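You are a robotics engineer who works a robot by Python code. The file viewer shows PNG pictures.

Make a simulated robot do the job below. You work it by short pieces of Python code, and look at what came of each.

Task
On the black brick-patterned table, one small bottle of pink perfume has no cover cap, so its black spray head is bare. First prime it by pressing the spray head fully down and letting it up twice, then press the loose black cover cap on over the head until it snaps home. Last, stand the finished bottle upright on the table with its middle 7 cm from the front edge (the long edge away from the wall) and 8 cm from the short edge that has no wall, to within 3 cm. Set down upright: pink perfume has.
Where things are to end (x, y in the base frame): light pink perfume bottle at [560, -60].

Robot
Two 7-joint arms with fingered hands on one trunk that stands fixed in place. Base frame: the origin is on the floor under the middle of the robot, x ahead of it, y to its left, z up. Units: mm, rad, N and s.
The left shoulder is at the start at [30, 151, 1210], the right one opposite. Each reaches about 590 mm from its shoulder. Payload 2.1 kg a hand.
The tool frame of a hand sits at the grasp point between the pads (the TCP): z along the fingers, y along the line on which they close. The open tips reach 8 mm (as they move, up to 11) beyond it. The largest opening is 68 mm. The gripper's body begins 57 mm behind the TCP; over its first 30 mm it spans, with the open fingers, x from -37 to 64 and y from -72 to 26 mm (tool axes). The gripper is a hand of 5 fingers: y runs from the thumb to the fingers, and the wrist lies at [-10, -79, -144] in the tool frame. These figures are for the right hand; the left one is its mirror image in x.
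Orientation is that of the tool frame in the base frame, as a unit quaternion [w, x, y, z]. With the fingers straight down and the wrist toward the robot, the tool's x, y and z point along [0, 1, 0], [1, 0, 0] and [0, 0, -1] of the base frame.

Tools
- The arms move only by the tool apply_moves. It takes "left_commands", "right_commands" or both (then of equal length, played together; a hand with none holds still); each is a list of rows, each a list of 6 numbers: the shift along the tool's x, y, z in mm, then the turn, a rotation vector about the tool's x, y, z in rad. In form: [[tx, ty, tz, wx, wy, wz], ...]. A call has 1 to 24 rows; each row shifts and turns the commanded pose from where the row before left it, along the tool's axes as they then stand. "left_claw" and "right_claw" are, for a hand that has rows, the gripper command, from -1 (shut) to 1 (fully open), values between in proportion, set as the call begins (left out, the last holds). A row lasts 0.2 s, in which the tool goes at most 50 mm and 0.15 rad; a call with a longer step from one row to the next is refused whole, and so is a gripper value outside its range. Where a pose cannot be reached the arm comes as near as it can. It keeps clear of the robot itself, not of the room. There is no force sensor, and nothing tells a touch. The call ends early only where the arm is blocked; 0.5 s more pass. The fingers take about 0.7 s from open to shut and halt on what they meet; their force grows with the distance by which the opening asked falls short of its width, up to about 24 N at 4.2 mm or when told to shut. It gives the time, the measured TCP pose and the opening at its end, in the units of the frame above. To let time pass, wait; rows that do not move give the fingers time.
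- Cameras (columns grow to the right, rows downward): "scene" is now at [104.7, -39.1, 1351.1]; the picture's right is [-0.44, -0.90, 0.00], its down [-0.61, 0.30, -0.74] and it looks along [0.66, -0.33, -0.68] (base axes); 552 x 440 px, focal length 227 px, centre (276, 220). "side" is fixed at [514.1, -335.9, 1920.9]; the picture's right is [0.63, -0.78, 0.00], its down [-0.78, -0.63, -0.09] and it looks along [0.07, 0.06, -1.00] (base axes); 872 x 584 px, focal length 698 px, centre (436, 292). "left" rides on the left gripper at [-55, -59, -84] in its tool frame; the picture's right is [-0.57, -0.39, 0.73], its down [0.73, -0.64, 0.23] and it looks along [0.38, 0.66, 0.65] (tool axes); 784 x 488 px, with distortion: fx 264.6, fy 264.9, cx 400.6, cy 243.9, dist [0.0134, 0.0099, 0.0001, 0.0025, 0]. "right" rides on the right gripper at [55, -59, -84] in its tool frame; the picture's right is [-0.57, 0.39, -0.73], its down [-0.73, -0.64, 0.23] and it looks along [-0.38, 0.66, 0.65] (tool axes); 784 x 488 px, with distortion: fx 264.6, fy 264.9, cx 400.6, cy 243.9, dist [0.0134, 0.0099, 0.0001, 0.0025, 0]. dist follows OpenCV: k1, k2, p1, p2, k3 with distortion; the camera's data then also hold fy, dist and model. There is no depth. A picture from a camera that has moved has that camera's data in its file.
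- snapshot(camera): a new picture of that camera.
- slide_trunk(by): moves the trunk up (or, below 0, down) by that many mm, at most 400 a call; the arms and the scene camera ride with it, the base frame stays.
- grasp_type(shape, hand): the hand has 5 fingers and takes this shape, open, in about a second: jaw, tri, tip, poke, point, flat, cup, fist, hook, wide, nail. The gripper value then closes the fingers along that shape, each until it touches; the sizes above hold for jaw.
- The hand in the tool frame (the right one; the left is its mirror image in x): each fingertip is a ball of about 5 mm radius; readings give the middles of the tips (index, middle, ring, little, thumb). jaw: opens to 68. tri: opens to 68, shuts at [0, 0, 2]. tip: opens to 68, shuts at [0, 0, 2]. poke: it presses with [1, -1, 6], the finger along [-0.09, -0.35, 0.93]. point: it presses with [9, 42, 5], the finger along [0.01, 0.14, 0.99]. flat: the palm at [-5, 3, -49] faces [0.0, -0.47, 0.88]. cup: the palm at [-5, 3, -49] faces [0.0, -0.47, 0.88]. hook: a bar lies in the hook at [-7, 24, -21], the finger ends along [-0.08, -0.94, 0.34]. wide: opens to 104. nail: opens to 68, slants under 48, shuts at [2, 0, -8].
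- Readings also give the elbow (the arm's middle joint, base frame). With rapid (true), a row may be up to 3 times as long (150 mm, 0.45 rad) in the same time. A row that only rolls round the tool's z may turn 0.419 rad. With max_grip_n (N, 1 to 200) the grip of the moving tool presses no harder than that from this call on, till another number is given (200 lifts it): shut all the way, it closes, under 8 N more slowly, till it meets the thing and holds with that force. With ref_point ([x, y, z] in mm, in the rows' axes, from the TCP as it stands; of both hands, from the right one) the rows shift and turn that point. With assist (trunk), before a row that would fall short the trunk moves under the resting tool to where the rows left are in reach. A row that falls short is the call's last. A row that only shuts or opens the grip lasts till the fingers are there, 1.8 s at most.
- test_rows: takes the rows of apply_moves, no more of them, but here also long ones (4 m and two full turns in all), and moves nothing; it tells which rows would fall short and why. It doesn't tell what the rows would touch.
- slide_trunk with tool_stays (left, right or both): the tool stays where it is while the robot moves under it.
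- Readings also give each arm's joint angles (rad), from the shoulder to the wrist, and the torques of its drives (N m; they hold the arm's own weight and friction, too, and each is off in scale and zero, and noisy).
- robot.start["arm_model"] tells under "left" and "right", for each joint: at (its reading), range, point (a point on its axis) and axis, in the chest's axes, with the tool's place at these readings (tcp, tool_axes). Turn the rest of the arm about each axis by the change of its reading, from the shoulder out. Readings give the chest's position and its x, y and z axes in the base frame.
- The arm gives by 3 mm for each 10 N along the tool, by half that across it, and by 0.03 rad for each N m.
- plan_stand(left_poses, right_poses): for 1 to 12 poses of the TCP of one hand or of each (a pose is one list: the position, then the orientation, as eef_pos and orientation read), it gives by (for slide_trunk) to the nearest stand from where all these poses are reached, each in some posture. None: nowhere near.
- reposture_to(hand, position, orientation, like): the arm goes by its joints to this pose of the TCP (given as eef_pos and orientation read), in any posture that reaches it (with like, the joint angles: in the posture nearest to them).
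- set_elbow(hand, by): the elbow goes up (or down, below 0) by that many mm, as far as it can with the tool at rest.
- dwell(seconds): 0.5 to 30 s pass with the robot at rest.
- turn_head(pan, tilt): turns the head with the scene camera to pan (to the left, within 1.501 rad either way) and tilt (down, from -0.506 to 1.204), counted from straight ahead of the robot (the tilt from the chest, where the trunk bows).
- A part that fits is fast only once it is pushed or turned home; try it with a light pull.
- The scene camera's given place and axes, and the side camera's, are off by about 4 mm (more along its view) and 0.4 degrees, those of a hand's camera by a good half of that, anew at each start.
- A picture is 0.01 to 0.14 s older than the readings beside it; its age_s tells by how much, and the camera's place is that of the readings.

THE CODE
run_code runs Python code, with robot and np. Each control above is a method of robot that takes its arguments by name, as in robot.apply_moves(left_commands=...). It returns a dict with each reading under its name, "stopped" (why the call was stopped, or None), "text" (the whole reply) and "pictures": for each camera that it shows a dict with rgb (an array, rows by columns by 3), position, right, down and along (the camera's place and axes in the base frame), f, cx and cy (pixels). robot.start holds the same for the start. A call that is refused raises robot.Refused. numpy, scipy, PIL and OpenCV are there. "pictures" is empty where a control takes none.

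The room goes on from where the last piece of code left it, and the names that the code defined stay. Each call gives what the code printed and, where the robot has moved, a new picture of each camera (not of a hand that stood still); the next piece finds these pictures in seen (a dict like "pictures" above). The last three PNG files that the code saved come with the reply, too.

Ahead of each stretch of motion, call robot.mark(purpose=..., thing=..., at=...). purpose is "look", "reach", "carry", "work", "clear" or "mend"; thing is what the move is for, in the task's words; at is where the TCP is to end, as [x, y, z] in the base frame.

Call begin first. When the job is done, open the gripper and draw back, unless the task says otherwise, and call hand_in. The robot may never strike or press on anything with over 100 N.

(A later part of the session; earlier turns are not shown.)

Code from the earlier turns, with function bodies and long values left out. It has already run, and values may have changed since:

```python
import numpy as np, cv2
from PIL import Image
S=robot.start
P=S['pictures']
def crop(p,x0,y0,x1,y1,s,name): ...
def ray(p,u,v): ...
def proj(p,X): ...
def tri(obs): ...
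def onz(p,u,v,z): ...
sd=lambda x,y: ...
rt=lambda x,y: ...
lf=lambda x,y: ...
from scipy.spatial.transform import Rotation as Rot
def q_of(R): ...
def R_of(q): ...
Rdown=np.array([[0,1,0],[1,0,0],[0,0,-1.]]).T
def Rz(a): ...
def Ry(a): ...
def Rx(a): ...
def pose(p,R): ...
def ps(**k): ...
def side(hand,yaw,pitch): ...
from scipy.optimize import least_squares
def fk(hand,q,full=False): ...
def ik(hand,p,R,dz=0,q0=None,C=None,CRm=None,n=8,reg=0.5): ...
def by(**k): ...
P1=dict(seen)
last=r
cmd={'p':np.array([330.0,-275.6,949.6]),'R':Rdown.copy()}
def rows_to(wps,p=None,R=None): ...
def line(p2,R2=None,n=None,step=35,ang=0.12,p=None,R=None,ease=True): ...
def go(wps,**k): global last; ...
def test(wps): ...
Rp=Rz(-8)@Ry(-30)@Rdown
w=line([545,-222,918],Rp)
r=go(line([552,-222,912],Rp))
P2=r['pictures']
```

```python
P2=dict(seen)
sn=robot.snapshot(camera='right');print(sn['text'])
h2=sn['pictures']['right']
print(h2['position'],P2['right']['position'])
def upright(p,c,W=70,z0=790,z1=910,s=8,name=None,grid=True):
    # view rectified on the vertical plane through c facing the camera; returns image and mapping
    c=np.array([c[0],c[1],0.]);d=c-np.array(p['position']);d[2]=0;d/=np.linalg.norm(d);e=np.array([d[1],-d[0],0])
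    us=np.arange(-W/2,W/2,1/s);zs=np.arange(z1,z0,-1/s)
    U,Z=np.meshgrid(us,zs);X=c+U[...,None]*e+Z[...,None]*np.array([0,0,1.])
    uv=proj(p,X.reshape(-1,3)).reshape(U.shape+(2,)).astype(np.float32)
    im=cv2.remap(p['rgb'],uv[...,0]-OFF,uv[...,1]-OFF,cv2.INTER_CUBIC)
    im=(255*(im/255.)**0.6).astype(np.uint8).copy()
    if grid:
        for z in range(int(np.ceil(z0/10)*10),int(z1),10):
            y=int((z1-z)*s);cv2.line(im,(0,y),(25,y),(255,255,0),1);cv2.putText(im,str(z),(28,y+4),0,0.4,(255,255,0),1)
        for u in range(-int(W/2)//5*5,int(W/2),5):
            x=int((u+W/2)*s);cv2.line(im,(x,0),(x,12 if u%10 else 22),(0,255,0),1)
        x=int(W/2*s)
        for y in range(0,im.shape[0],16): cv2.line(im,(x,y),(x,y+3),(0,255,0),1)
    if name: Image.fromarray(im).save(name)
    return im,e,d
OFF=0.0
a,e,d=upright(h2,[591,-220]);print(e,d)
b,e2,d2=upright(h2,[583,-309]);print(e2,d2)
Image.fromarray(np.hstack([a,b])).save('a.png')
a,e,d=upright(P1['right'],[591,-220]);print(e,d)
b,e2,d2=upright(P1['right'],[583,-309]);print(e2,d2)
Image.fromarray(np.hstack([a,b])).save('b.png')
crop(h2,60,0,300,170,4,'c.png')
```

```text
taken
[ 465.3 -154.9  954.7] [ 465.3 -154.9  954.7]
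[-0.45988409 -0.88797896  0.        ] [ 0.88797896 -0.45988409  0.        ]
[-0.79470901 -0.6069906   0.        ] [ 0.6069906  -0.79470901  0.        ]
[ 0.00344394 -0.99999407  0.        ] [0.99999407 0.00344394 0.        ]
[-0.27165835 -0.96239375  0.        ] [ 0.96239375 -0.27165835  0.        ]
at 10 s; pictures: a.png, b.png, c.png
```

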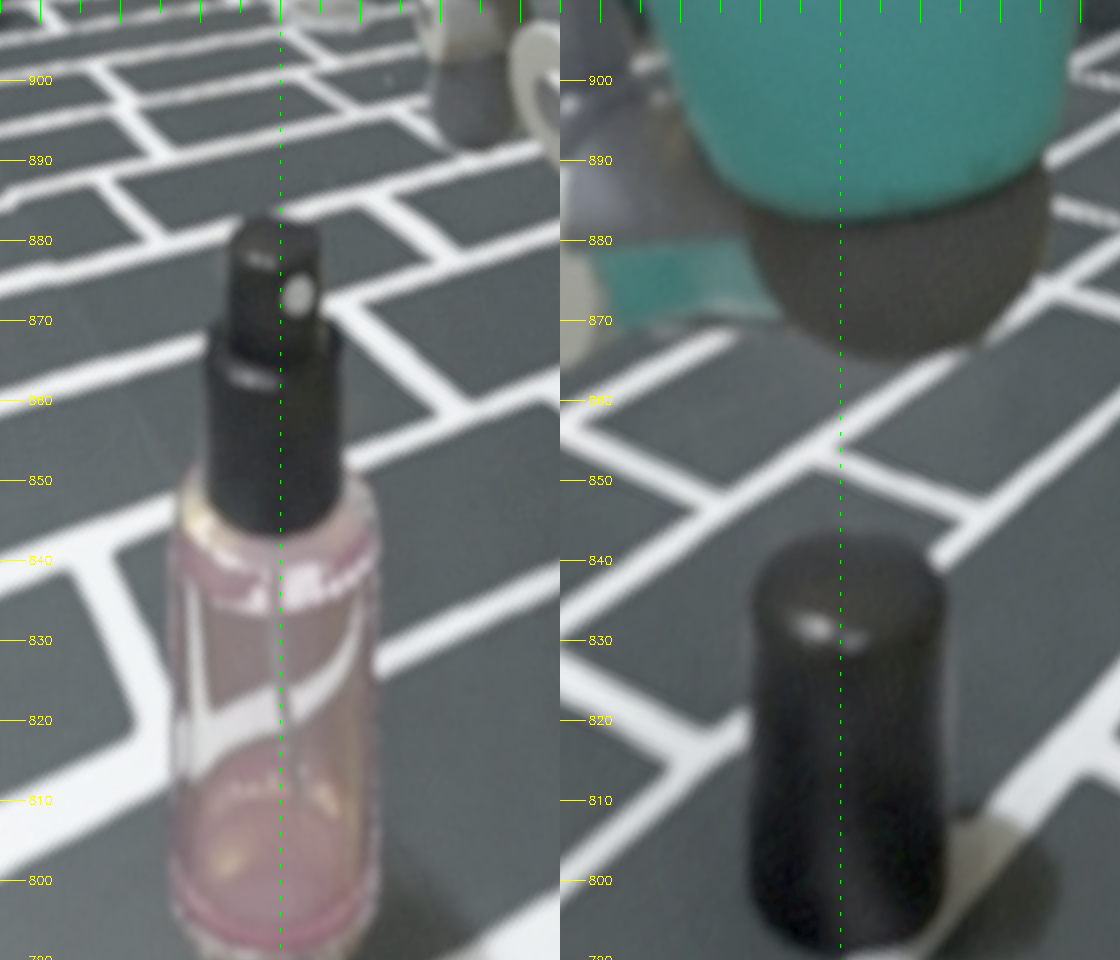

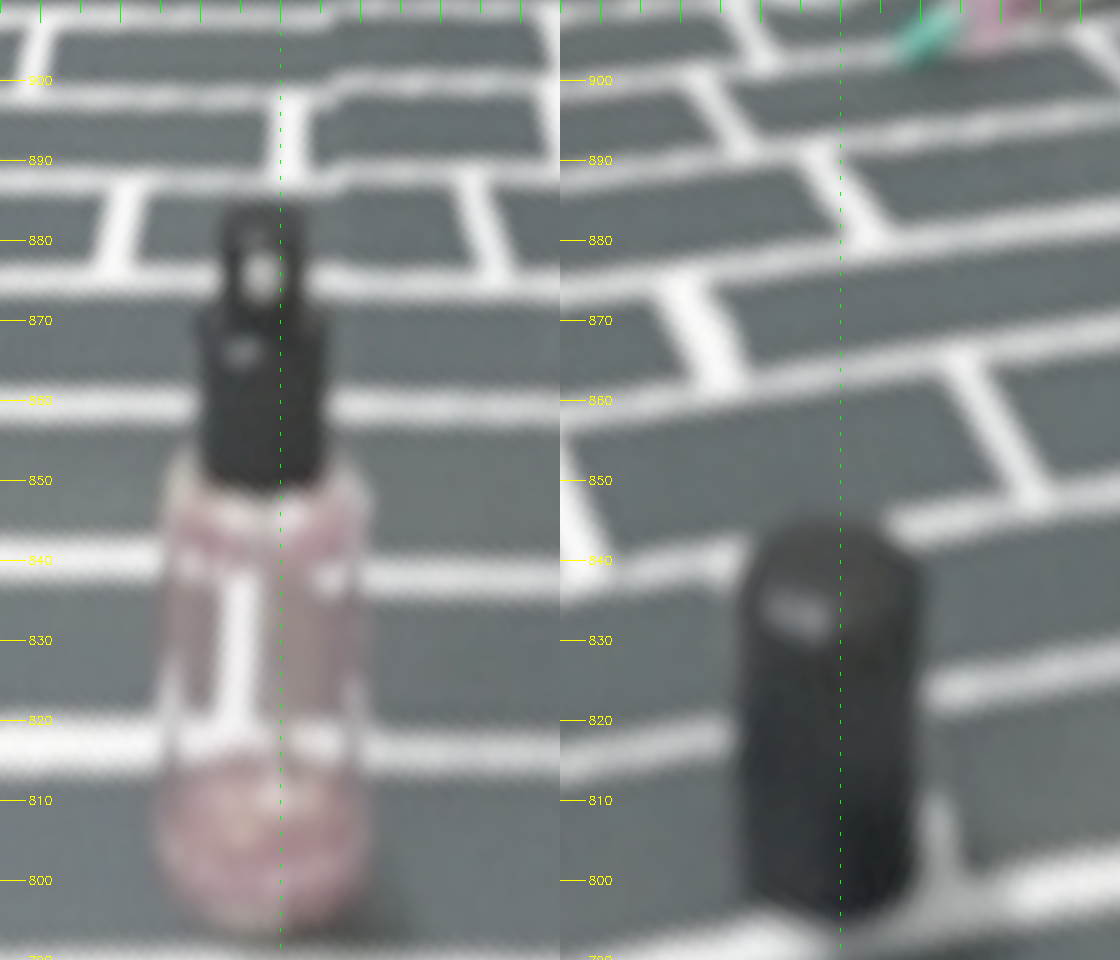

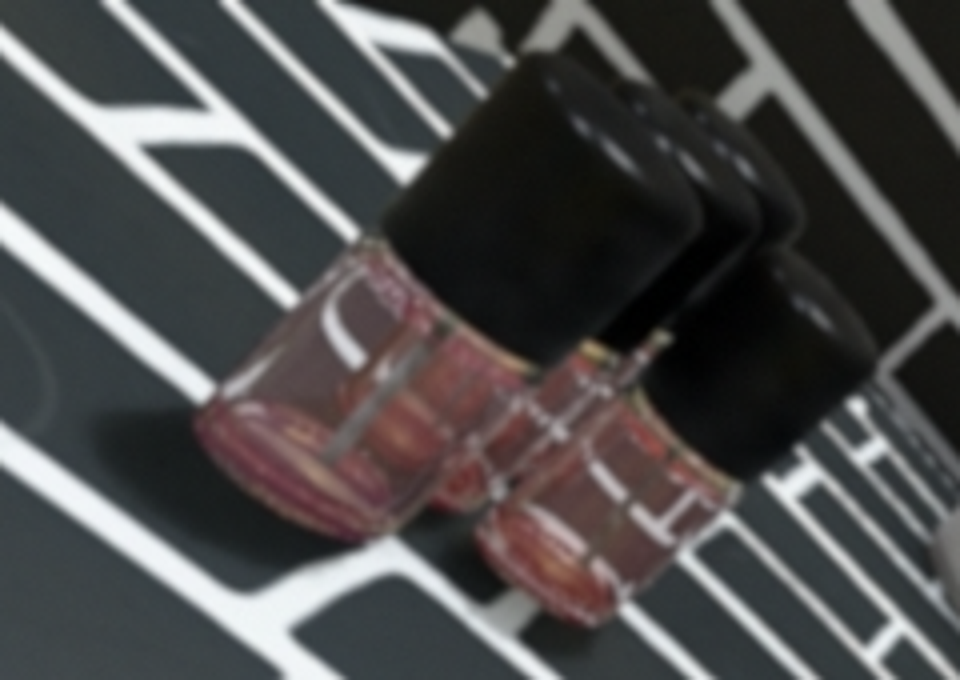

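```python
OFF=0.5
X0,X1,Y0,Y1,RES=480,800,-480,30,0.5
def ortho(p,z=800):
    xs=np.arange(X1,X0,-RES);ys=np.arange(Y1,Y0,-RES)
    Yg,Xg=np.meshgrid(ys,xs);X=np.stack([Xg,Yg,np.full_like(Xg,z)],-1).reshape(-1,3)
    dep=((X-p['position'])@p['along']).reshape(Xg.shape)
    uv=proj(p,X).reshape(Xg.shape+(2,)).astype(np.float32)
    im=cv2.remap(p['rgb'],uv[...,0]-OFF,uv[...,1]-OFF,cv2.INTER_CUBIC)
    im[dep<10]=0
    return im
views={'side':P['side'],'r0':P['right'],'r1':P1['right'],'r2':h2,'l0':P['left'],'s2':P2['scene']}
O={k:ortho(v) for k,v in views.items()}
Image.fromarray(np.vstack([np.hstack([O['side'],O['r0']]),np.hstack([O['r1'],O['r2']])])).save('a.png')
g=lambda im:cv2.cvtColor(im,cv2.COLOR_RGB2GRAY)
Image.fromarray(np.stack([g(O['side']),g(O['r2']),g(O['r0'])],-1)).save('b.png')
```

```text
at 10 s; pictures: b.png
```

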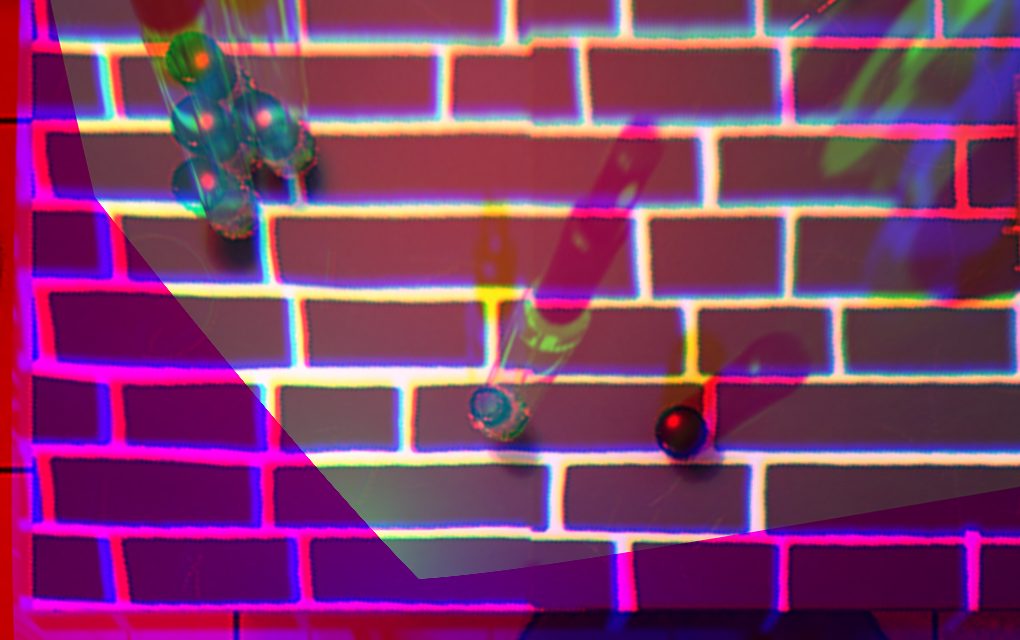

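```python
J=[(268,290),(297,292),(297,372),(268,375),(268,455),(405,378),(405,455),(556,458),(556,535),(625,538),(758,459),(758,538),(783,540),(692,302),(643,298),(640,212),(790,212),(788,298),(838,303),(838,380),(708,130),(710,210),(445,50),(443,125),(585,123),(785,43),(787,125),(118,378),(118,453),(268,530),(305,533),(120,210),(122,288),(120,533),(972,540),(625,600),(305,603),(125,603),(490,295),(692,378),(510,40),(110,50),(113,125)]
def o2w(c,r): return np.array([X1-r*RES,Y1-c*RES,800.])
def match(p,thr=0.9,h=22,sr=14):
    A=cv2.GaussianBlur(g(O['side']).astype(np.float32),(0,0),2.0);Bo=ortho(p);B=cv2.GaussianBlur(g(Bo).astype(np.float32),(0,0),2.0);out={}
    for i,(c,r) in enumerate(J):
        if r-h-sr<0 or r+h+sr>=A.shape[0] or c+h+sr>=A.shape[1]: continue
        W=B[r-h-sr:r+h+sr+1,c-h-sr:c+h+sr+1]
        if (Bo[r-h-sr:r+h+sr+1,c-h-sr:c+h+sr+1].sum(-1)==0).mean()>0.01: continue
        m=cv2.matchTemplate(W,A[r-h:r+h+1,c-h:c+h+1],cv2.TM_CCOEFF_NORMED)
        _,v,_,(x,y)=cv2.minMaxLoc(m)
        if v<thr or x in(0,2*sr) or y in (0,2*sr): continue
        sx=0.5*(m[y,x-1]-m[y,x+1])/(m[y,x-1]-2*v+m[y,x+1]);sy=0.5*(m[y-1,x]-m[y+1,x])/(m[y-1,x]-2*v+m[y+1,x])
        out[i]=proj(p,o2w(c+x-sr+sx,r+y-sr+sy))[0]
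    return out
OBS=[('side',P['side'],{i:proj(P['side'],o2w(*J[i]))[0] for i in range(len(J))})]
for kind,p in (('right',P['right']),('right',P1['right']),('right',h2),('left',P['left']),('scene',P['scene']),('scene',P1['scene']),('scene',P2['scene'])):
    m=match(p,0.9 if kind!='scene' else 0.85);OBS.append((kind,p,m));print(kind,len(m))
KINDS=['side','right','left','scene']
def adj(p,x):
    R=np.array([p['right'],p['down'],p['along']]).T
    U,_,Vt=np.linalg.svd(R);R=U@Vt
    q=dict(p);q['position']=np.array(p['position'])+R@x[:3];R2=R@Rot.from_rotvec(x[3:6]).as_matrix()
    q['right'],q['down'],q['along']=R2.T;return q
def BA():
    nv=len(OBS)
    def f(x):
        cam={k:x[6*i:6*i+6] for i,k in enumerate(KINDS)};z=x[24];pts=np.c_[x[25:25+2*len(J)].reshape(-1,2),np.full(len(J),z)]
        pv=x[25+2*len(J):].reshape(nv,6);res=[]
        for n,(k,p,m) in enumerate(OBS):
            if not m: continue
            ids=list(m);res.append(((proj(adj(p,cam[k]+pv[n]),pts[ids])-np.array([m[i] for i in ids]))/0.35).ravel())
        for k in KINDS:
            s=1 if k in('side','scene') else 0.55
            res.append(cam[k]/(s*np.array([2.5,2.5,4,0.0045,0.0045,0.0045])))
        res.append((pv/np.array([.35,.35,.35,.001,.001,.001])).ravel())
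        return np.concatenate(res)
    x0=np.r_[np.zeros(24),800,np.array([o2w(*j)[:2] for j in J]).ravel(),np.zeros(6*nv)]
    s=least_squares(f,x0,loss='soft_l1',x_scale='jac',max_nfev=40)
    cov=np.linalg.pinv(s.jac.T@s.jac);sd_=np.sqrt(np.diag(cov))
    CAM={k:s.x[6*i:6*i+6] for i,k in enumerate(KINDS)}
    for i,k in enumerate(KINDS): print(k,CAM[k][:3].round(2),CAM[k][3:].round(4),'sd',sd_[6*i:6*i+3].round(2))
    print('z',s.x[24].round(2),sd_[24].round(2),'rms',np.sqrt(np.mean(s.fun**2)).round(2))
    return CAM,s.x[24],s.x[25+2*len(J):].reshape(nv,6),s.x[25:25+2*len(J)].reshape(-1,2)
CAM,ZT,PV,JP=BA();print(PV.round(3))
```

```text
right 21
right 16
right 20
left 25
scene 31
scene 27
scene 27
side [-0.29 -0.2  -3.84] [ 0.0002 -0.0011  0.    ] sd [2.24 2.22 2.08]
right [-0.9   0.01  1.  ] [-0.0051 -0.0006 -0.0009] sd [1.09 1.01 1.12]
left [-0.23 -1.17  3.63] [ 0.0011 -0.      0.0019] sd [1.06 1.33 1.34]
scene [ 0.01 -0.21  1.05] [ 0.0006 -0.0009 -0.0026] sd [1.25 1.37 1.25]
z 799.78 1.33 rms 0.24
[[-0.006 -0.004 -0.021  0.    -0.     0.   ]
 [-0.008  0.185  0.104 -0.001  0.    -0.   ]
 [-0.118  0.083  0.015 -0.    -0.    -0.   ]
 [ 0.072 -0.339 -0.096  0.     0.     0.   ]
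 [-0.015 -0.059  0.048  0.    -0.     0.   ]
 [ 0.003  0.01   0.008 -0.     0.    -0.   ]
 [ 0.001  0.001  0.024  0.    -0.    -0.   ]
 [-0.004 -0.015 -0.023  0.    -0.    -0.   ]]
at 10 s; pictures: none, as the robot has not moved
```

```python
def cal(p,k='right'): return adj(p,CAM[k])
def circ(c,z,rad,n=60):
    a=np.linspace(0,2*np.pi,n);return np.c_[c[0]+rad*np.cos(a),c[1]+rad*np.sin(a),np.full(n,z)]
def overlay(p,curves,cen,half=60,s=8,gam=0.6):
    u,v=proj(p,cen)[0];x0,y0=int(u-half),int(v-half)
    im=np.array(Image.fromarray(p['rgb']).crop((x0,y0,x0+2*half,y0+2*half)).resize((2*half*s,2*half*s),Image.BICUBIC))
    im=(255*(im/255.)**gam).astype(np.uint8).copy()
    for cv,col in curves:
        uv=(proj(p,cv)-[x0,y0])*s-0.5
        cv2.polylines(im,[np.round(uv).astype(np.int32)],False,col,1,cv2.LINE_AA)
    return im
def ball(p,c,rad):
    d=c-p['position'];d/=np.linalg.norm(d);e1=np.cross(d,[0,0,1.]);e1/=np.linalg.norm(e1);e2=np.cross(d,e1)
    a=np.linspace(0,2*np.pi,40);return c+rad*(np.outer(np.cos(a),e1)+np.outer(np.sin(a),e2))
def tipw(r,i=0): return np.array(r['right_eef_pos'])+R_of(r['right_orientation'])@np.array(r['right_fingertips'][i])
hc=adj(h2,CAM['right']+PV[3]);h1=adj(P1['right'],CAM['right']+PV[2]);sc=cal(P['side'],'side');l0=adj(P['left'],CAM['left']+PV[4])
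B=[590,-219];K=[583,-309]
a,e,d=upright(hc,B,z0=780);b,_,_=upright(hc,K,z0=780)
Image.fromarray(np.hstack([a,b])).save('a.png')
a,_,_=upright(h1,B,z0=780);b,_,_=upright(l0,B,z0=780)
Image.fromarray(np.hstack([a,b])).save('b.png')
print('side head',onz(sc,360+398/8,230+280/8,880),'side cap',onz(sc,360+728/8,230+633/8,830))
Y=(255,255,0);G=(0,255,0)
bot=lambda B:[(circ(B,800,13),Y),(circ(B,849,8.5),Y),(circ(B,867,8.5),Y),(circ(B,880,5.75),Y)]
a=overlay(hc,bot(B)+[(ball(hc,tipw(last),5),G)],[570,-220,880],half=64)
Image.fromarray(a).save('c.png')
```

```text
side head [ 591.95220947 -220.23652843  880.        ] side cap [ 582.22384394 -309.17827645  830.        ]
at 10 s; pictures: a.png, b.png, c.png
```

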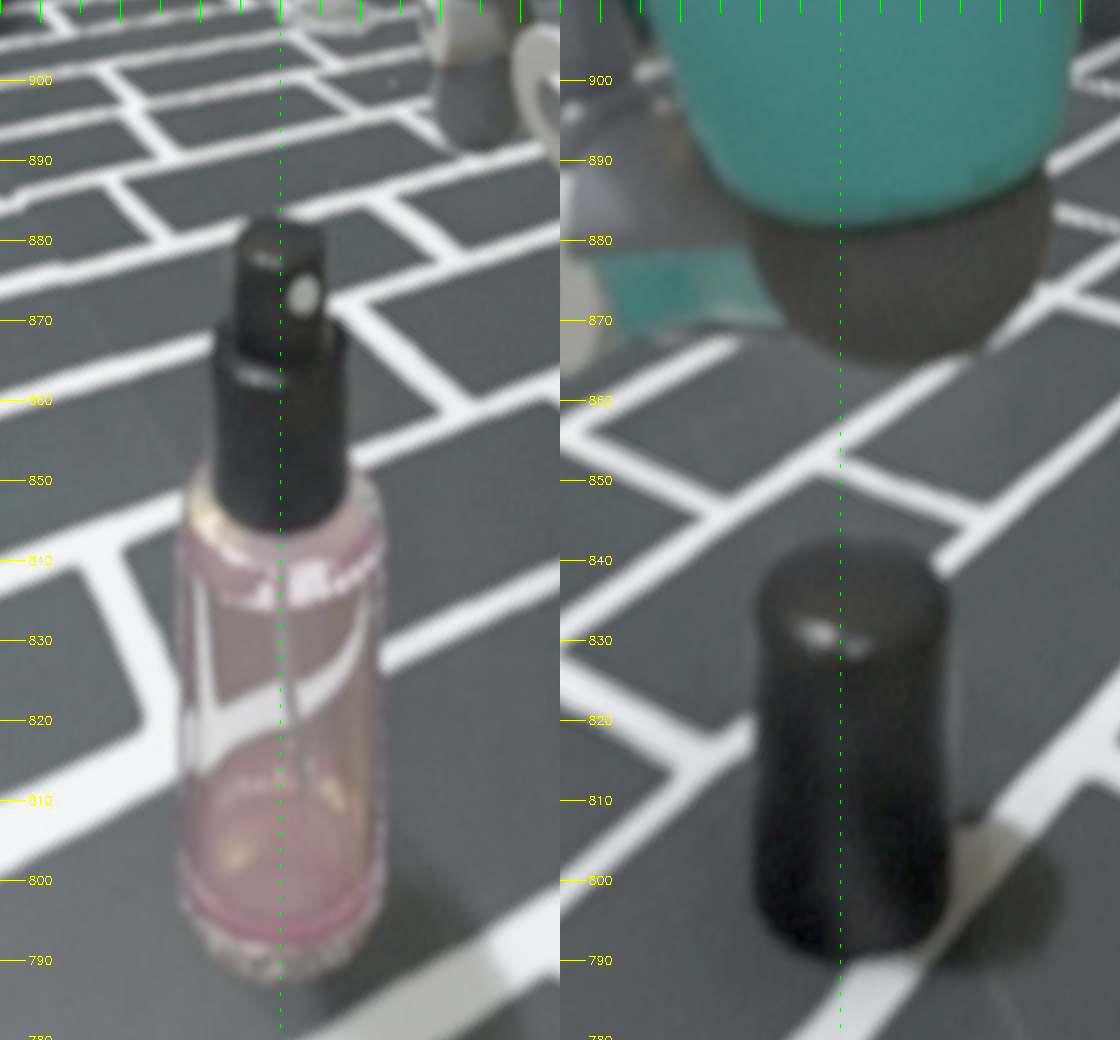

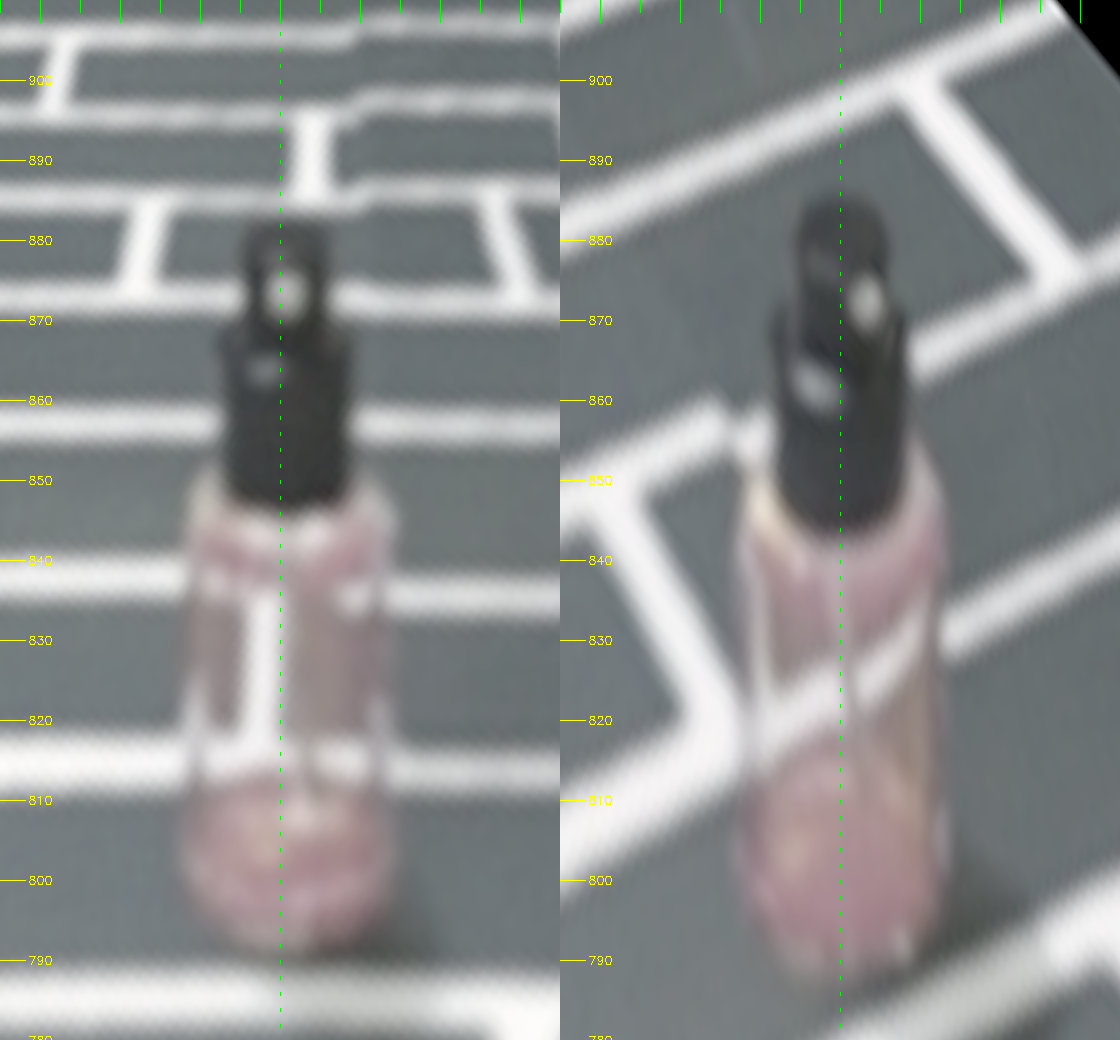

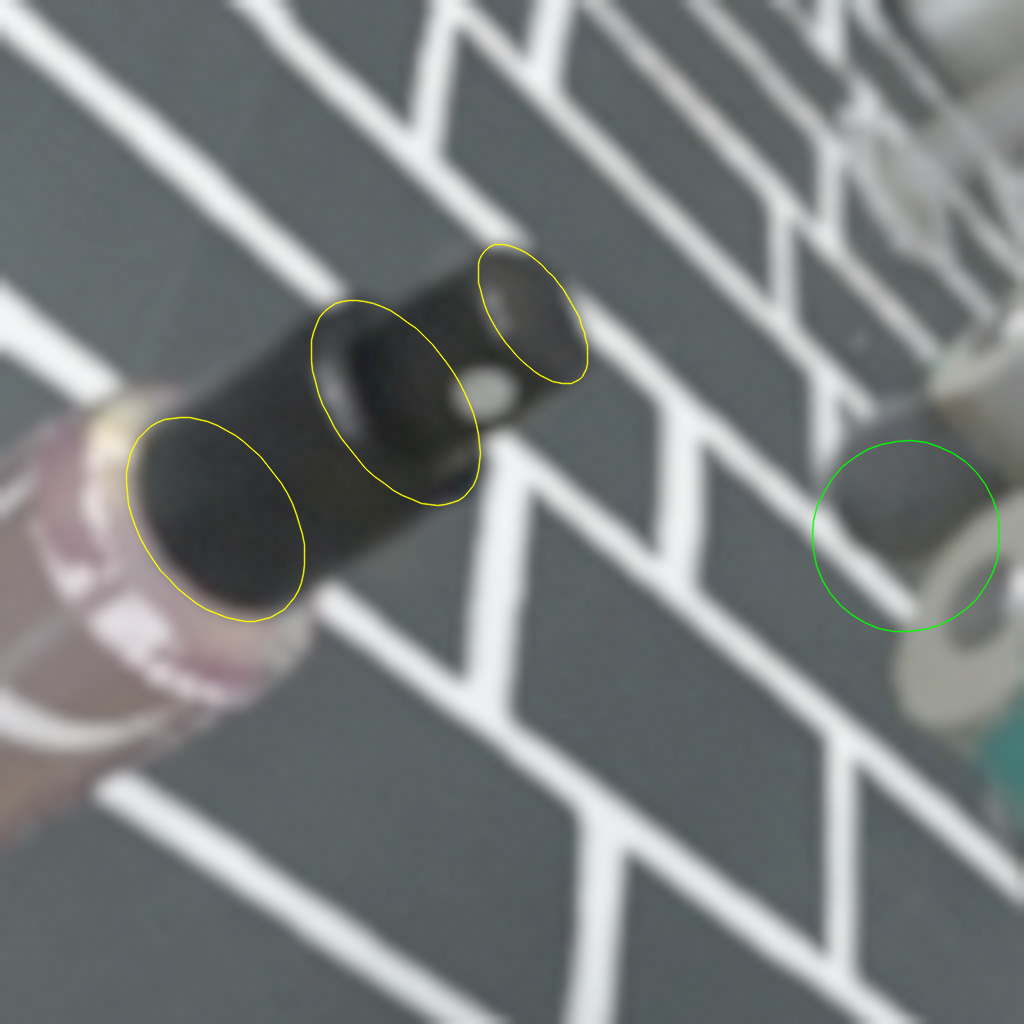

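```python
def tips_h(r,hand):
    return [np.array(r[hand+'_eef_pos'])+R_of(r[hand+'_orientation'])@np.array(t) for t in r[hand+'_fingertips']]
ims=[]
for hand in ('right','left'):
    p=cal(P[hand],hand);T=tips_h(S,hand)
    cv=[(ball(p,t,5),G) for t in T]
    ims.append(np.hstack([overlay(p,cv,T[4],half=35,s=8),overlay(p,cv,T[0],half=35,s=8)]))
Image.fromarray(np.vstack(ims)).save('a.png')
T=tips_h(last,'right')
Image.fromarray(np.hstack([overlay(hc,[(ball(hc,t,5),G) for t in T],T[0],half=45,s=7),overlay(cal(P2['side'],'side'),[(ball(sc,t,5),G) for t in T],T[0],half=26,s=12)[:624].repeat(1,0)[np.linspace(0,623,630).astype(int)]])).save('b.png')
s2=cal(P2['scene'],'scene')
Image.fromarray(overlay(s2,[(ball(s2,t,5),G) for t in T[:1]]+bot([591.3,-219.8]),[570,-220,880],half=40,s=12)).save('c.png')
```

```text
at 10 s; pictures: a.png, b.png, c.png
```

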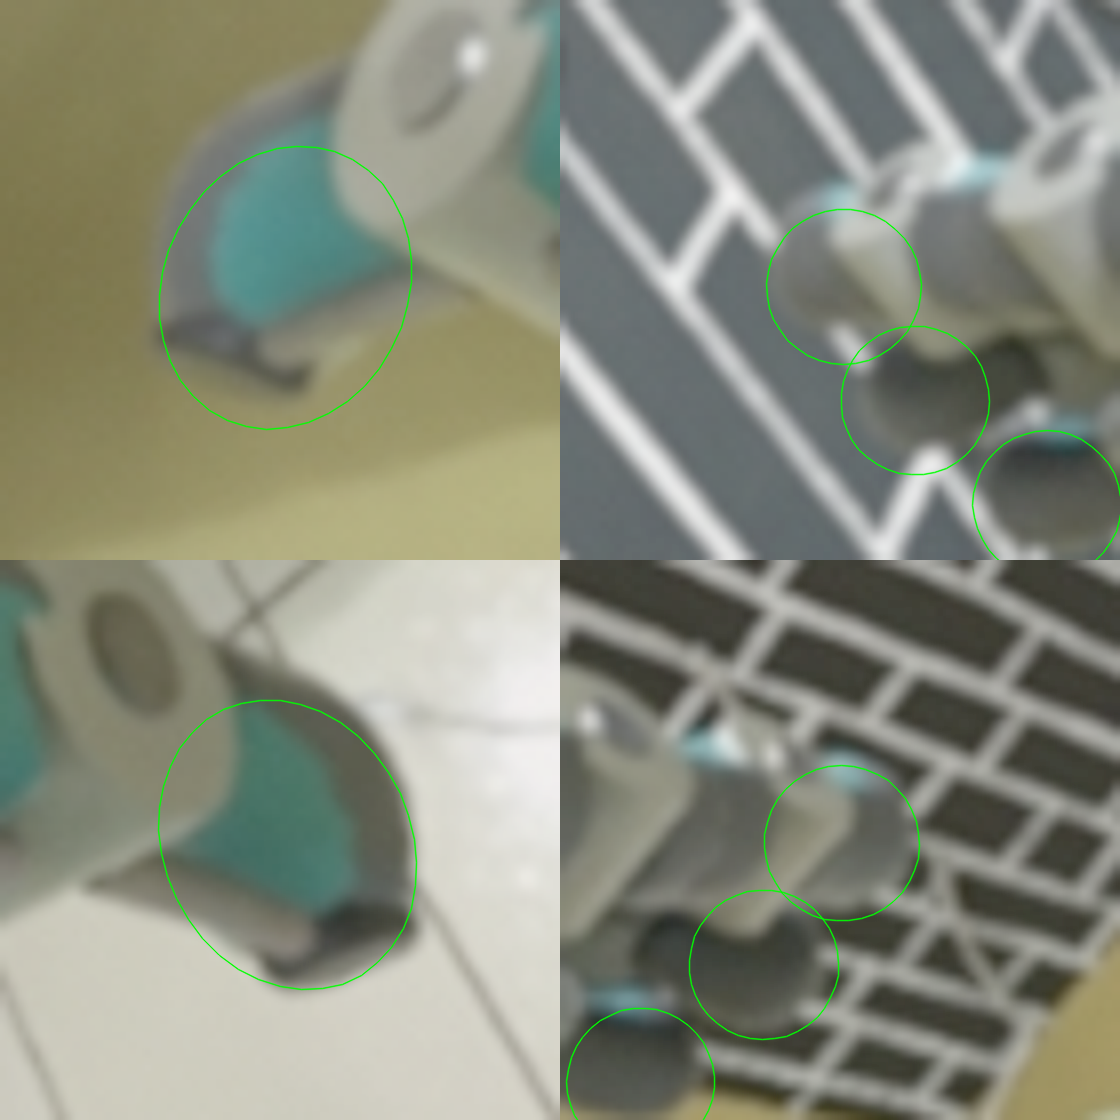

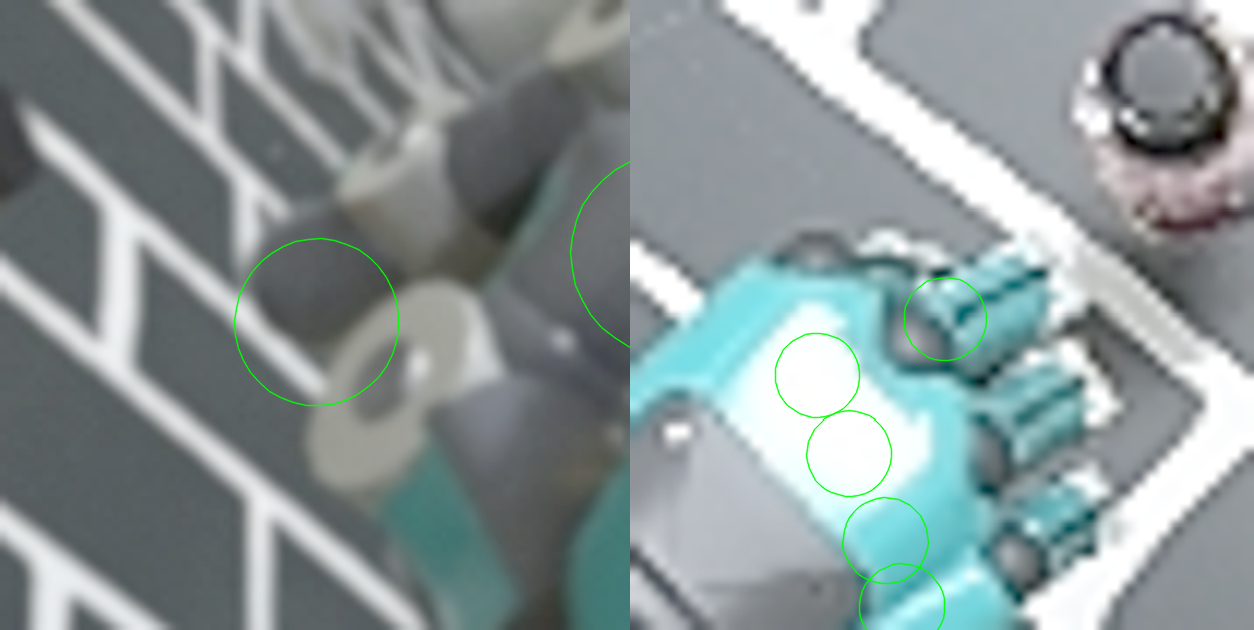

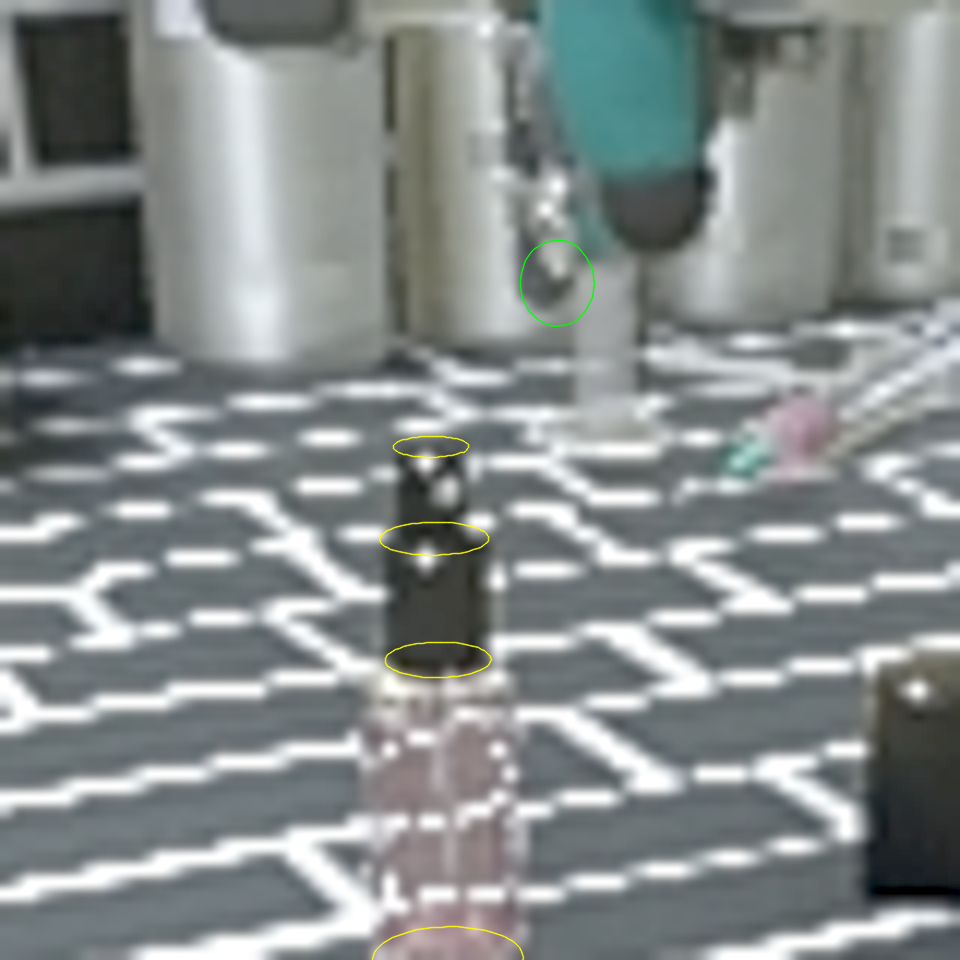

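```python
B=np.array([591.2,-219.8]);TIP=np.array([1.6,0.3,2.2])
goal=np.r_[B,880.5+5+6]-Rp@TIP
err=np.array(last['right_eef_pos'])-cmd['p']
print(goal,err)
g2=goal-err*np.array([0.7,1,1])
w=[(cmd['p']+(g2-cmd['p'])*np.array(a),Rp) for a in ([.25,.25,.1],[.7,.7,.4],[.95,.95,.75],[1,1,1])]
r=go(w)
h3=robot.snapshot(camera='right')['pictures']['right'];s3=robot.snapshot(camera='scene')['pictures']['scene']
print('tip',tipw(r))
a,e,d=upright(cal(h3),B,z0=840,z1=915,W=50,s=12);b,e2,d2=upright(cal(s3,'scene'),B,z0=840,z1=915,W=50,s=12);print(e,e2)
Image.fromarray(np.hstack([a,b])).save('a.png')
```

```text
[ 589.63074897 -221.19518027  893.25525589] [-3.5 -0.5 -0.6]
t 11.9 stop None pos [590.1, -222.0, 895.4] err [-2.  -1.3  1.5] rot [-0.001  0.002  0.   ] w 0.2
  tips [[2.2, 1.4, 2.0], [-5.7, -3.5, -31.4], [-16.6, -4.6, -37.1], [-23.8, -6.7, -41.0], [4.0, -1.9, -27.1]] 
  q [-0.803, 2.553, 1.141, 0.981, 1.295, -0.707, 0.759] tau [4.87, 1.23, 1.89, -0.98, -0.29, 0.21, 0.07] chest [60.9, -1.3, 860.2]
tip [ 592.59490101 -220.1294132   894.36251556]
[-0.62778198 -0.77838922  0.        ] [-0.39380497 -0.91919402  0.        ]
at 12 s; pictures: scene, right, side, a.png
```

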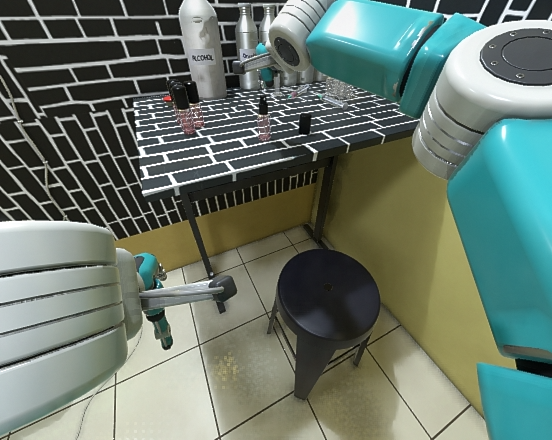

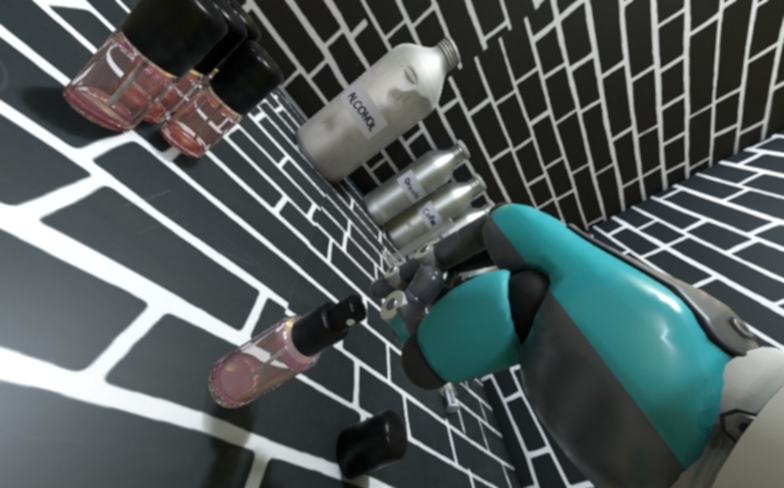

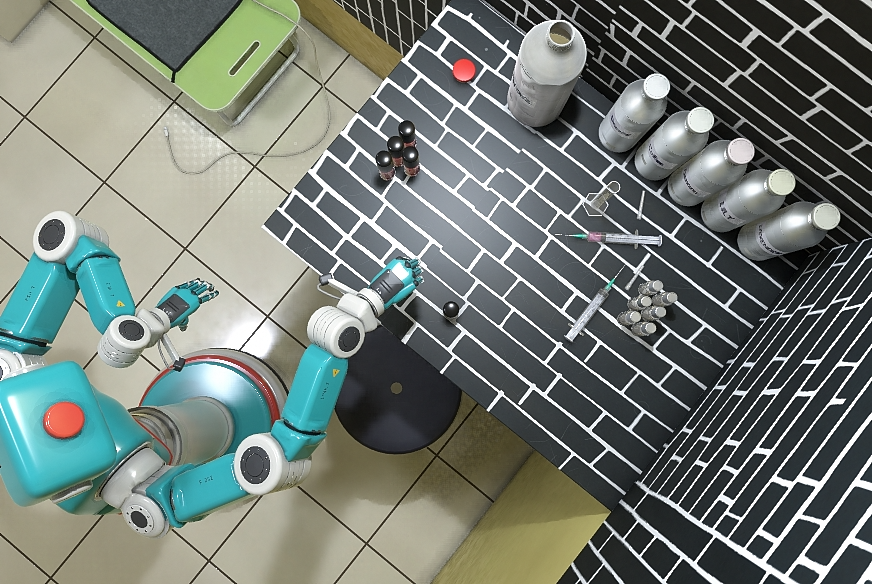

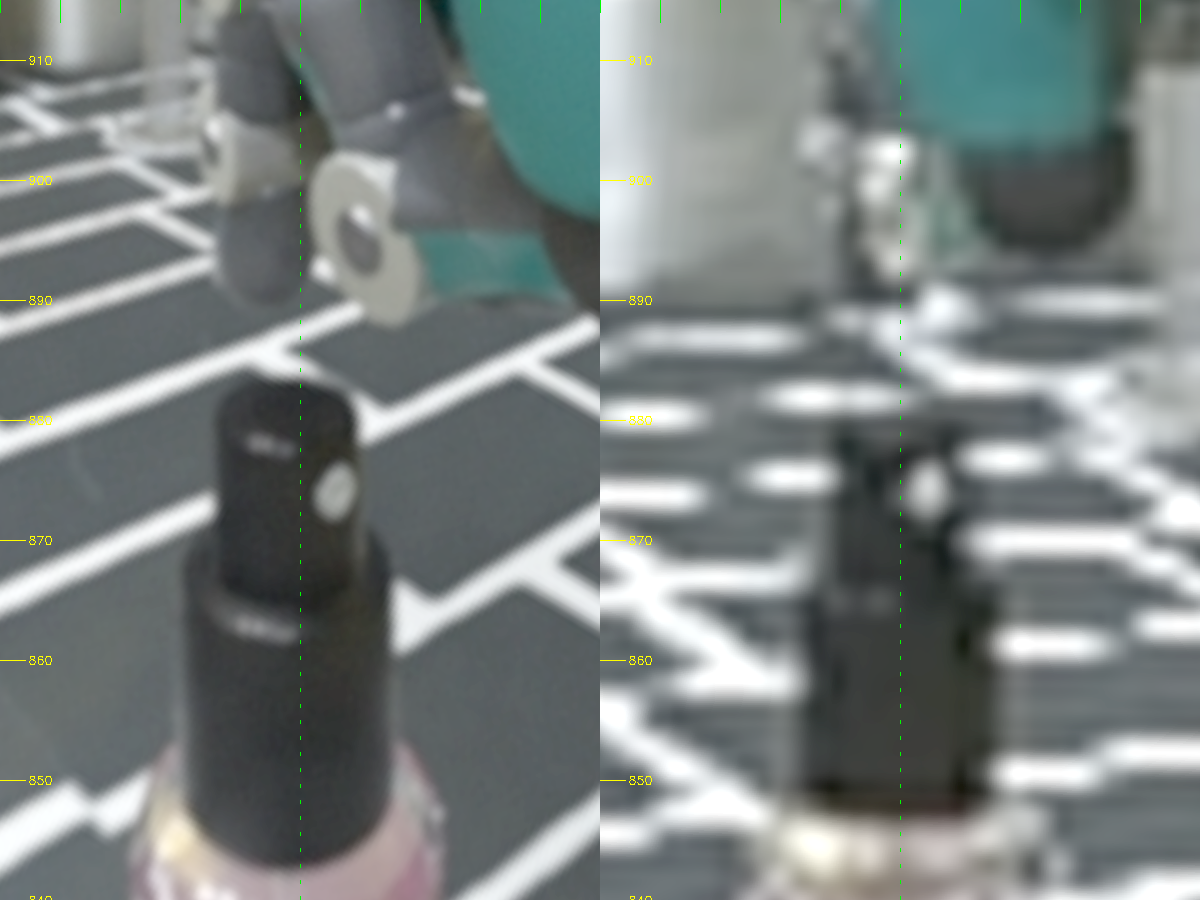

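```python
robot.mark(purpose="work",thing="spray head of the pink perfume bottle",at=[588,-222,876])
p0=cmd['p'].copy()
r=go([(p0+[-2.0,-1.0,-3.5],Rp),(p0+[-2.0,-1.0,-7.5],Rp)])
def look(z0=835,z1=905,name='a.png',c=None,s=12,W=50):
    c=B if c is None else c
    h=robot.snapshot(camera='right')['pictures']['right'];s_=robot.snapshot(camera='scene')['pictures']['scene']
    a,e,d=upright(cal(h),c,z0=z0,z1=z1,W=W,s=s);b,e2,d2=upright(cal(s_,'scene'),c,z0=z0,z1=z1,W=W,s=s);print('e',e.round(2),e2.round(2))
    Image.fromarray(np.hstack([a,b])).save(name);return h,s_
print('tip',tipw(r));h4,s4=look()
```

```text
t 12.7 stop None pos [587.1, -221.0, 887.9] err [-3.   0.7  1.5] rot [-0.001  0.002  0.   ] w 0.2
  tips [[2.2, 1.4, 2.0], [-5.7, -3.5, -31.4], [-16.6, -4.6, -37.1], [-23.8, -6.7, -41.0], [4.0, -1.9, -27.1]] 
  q [-0.843, 2.517, 1.208, 1.038, 1.203, -0.73, 0.801] tau [5.2, 0.73, 2.09, -1.07, -0.17, 0.22, 0.0] chest [60.1, -1.0, 862.8]
tip [ 589.59490101 -219.1294132   886.86251556]
e [-0.61 -0.79  0.  ] [-0.39 -0.92  0.  ]
at 13 s; pictures: scene, right, side, a.png
```

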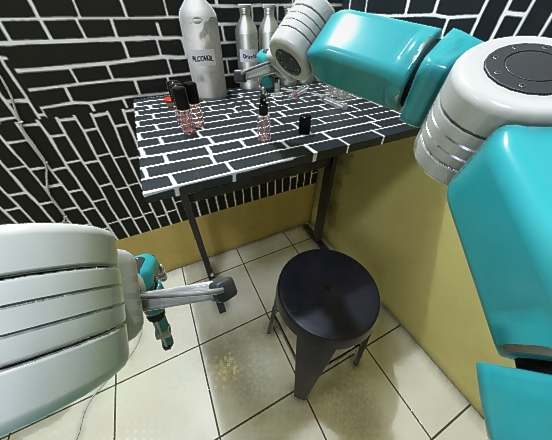

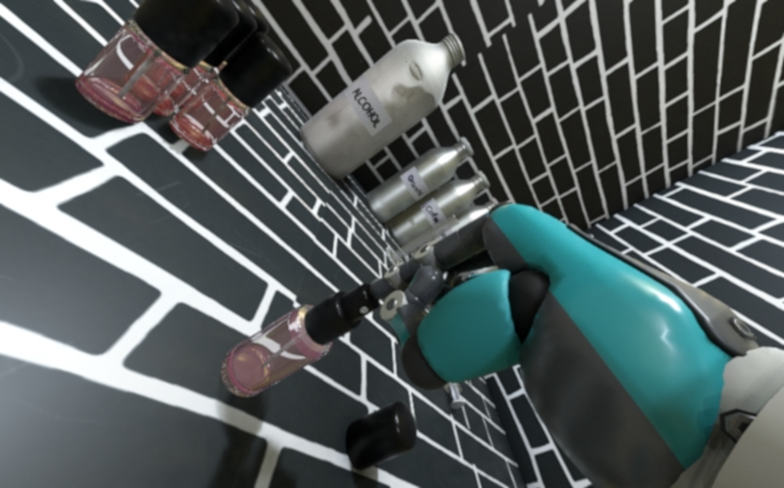

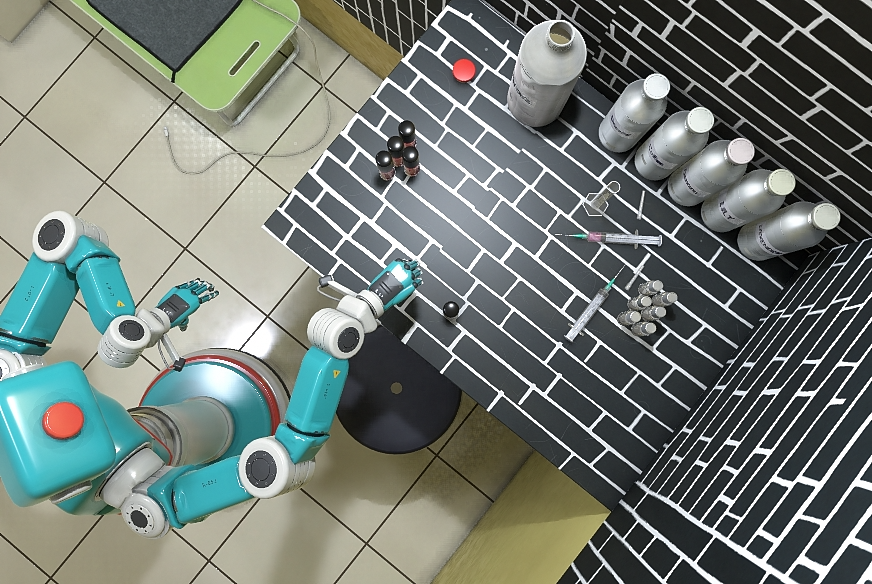

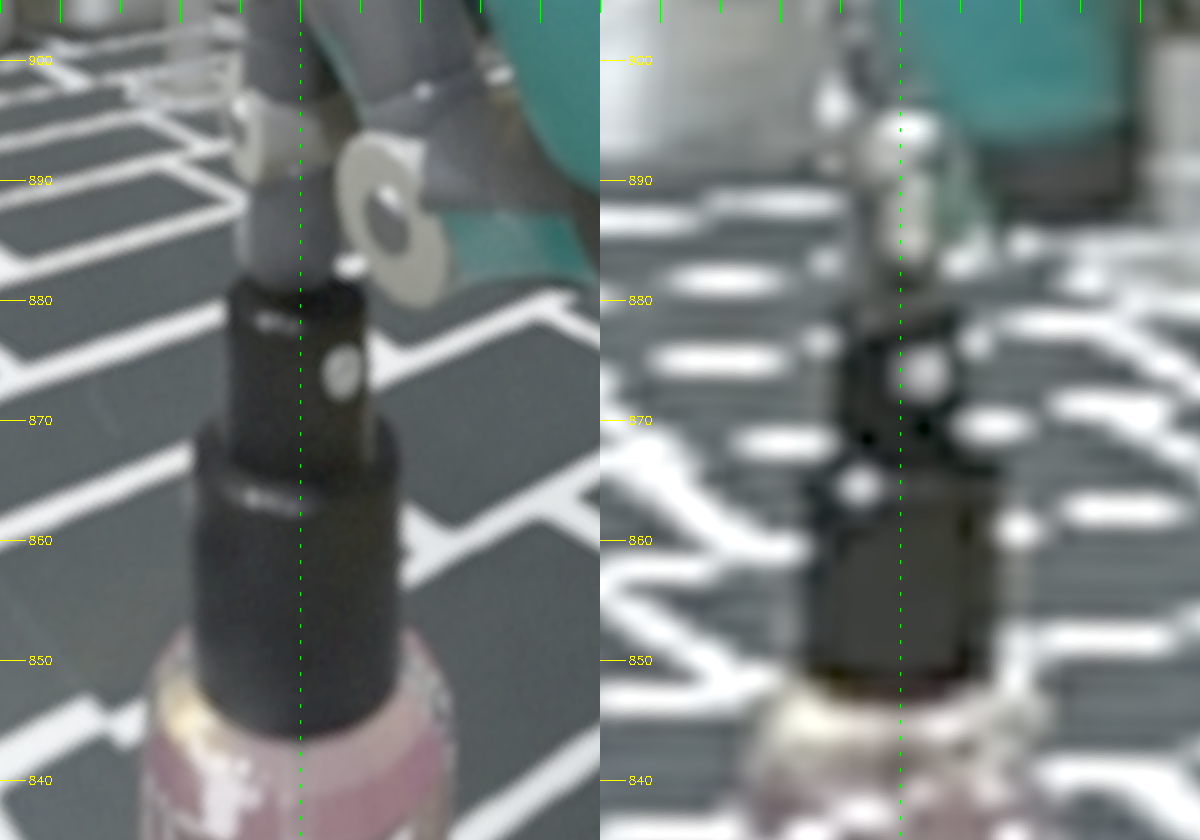

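```python
p0=cmd['p'].copy();ptop=p0+[0.5,-0.8,0]
r=go([(ptop+[0,0,-1],Rp),(ptop+[0,0,-4],Rp),(ptop+[0,0,-7],Rp),(ptop+[0,0,-9],Rp)])
print('tip',tipw(r));h5,s5=look()
```

```text
t 13.9 stop None pos [587.4, -219.1, 881.4] err [-3.2  3.4  4. ] rot [-0.001 -0.003  0.005] w 0.2
  tips [[1.3, 2.5, 3.5], [-5.7, -3.5, -31.4], [-16.6, -4.6, -37.1], [-23.8, -6.7, -41.0], [4.0, -1.9, -27.1]] 
  q [-0.857, 2.513, 1.197, 1.049, 1.18, -0.71, 0.831] tau [1.07, 1.01, -0.01, -0.57, 0.16, -0.49, -0.03] chest [57.8, 0.5, 862.1]
tip [ 591.45929763 -218.33980515  879.62963095]
e [-0.61 -0.79  0.  ] [-0.39 -0.92  0.  ]
at 14 s; pictures: scene, right, side, a.png
```

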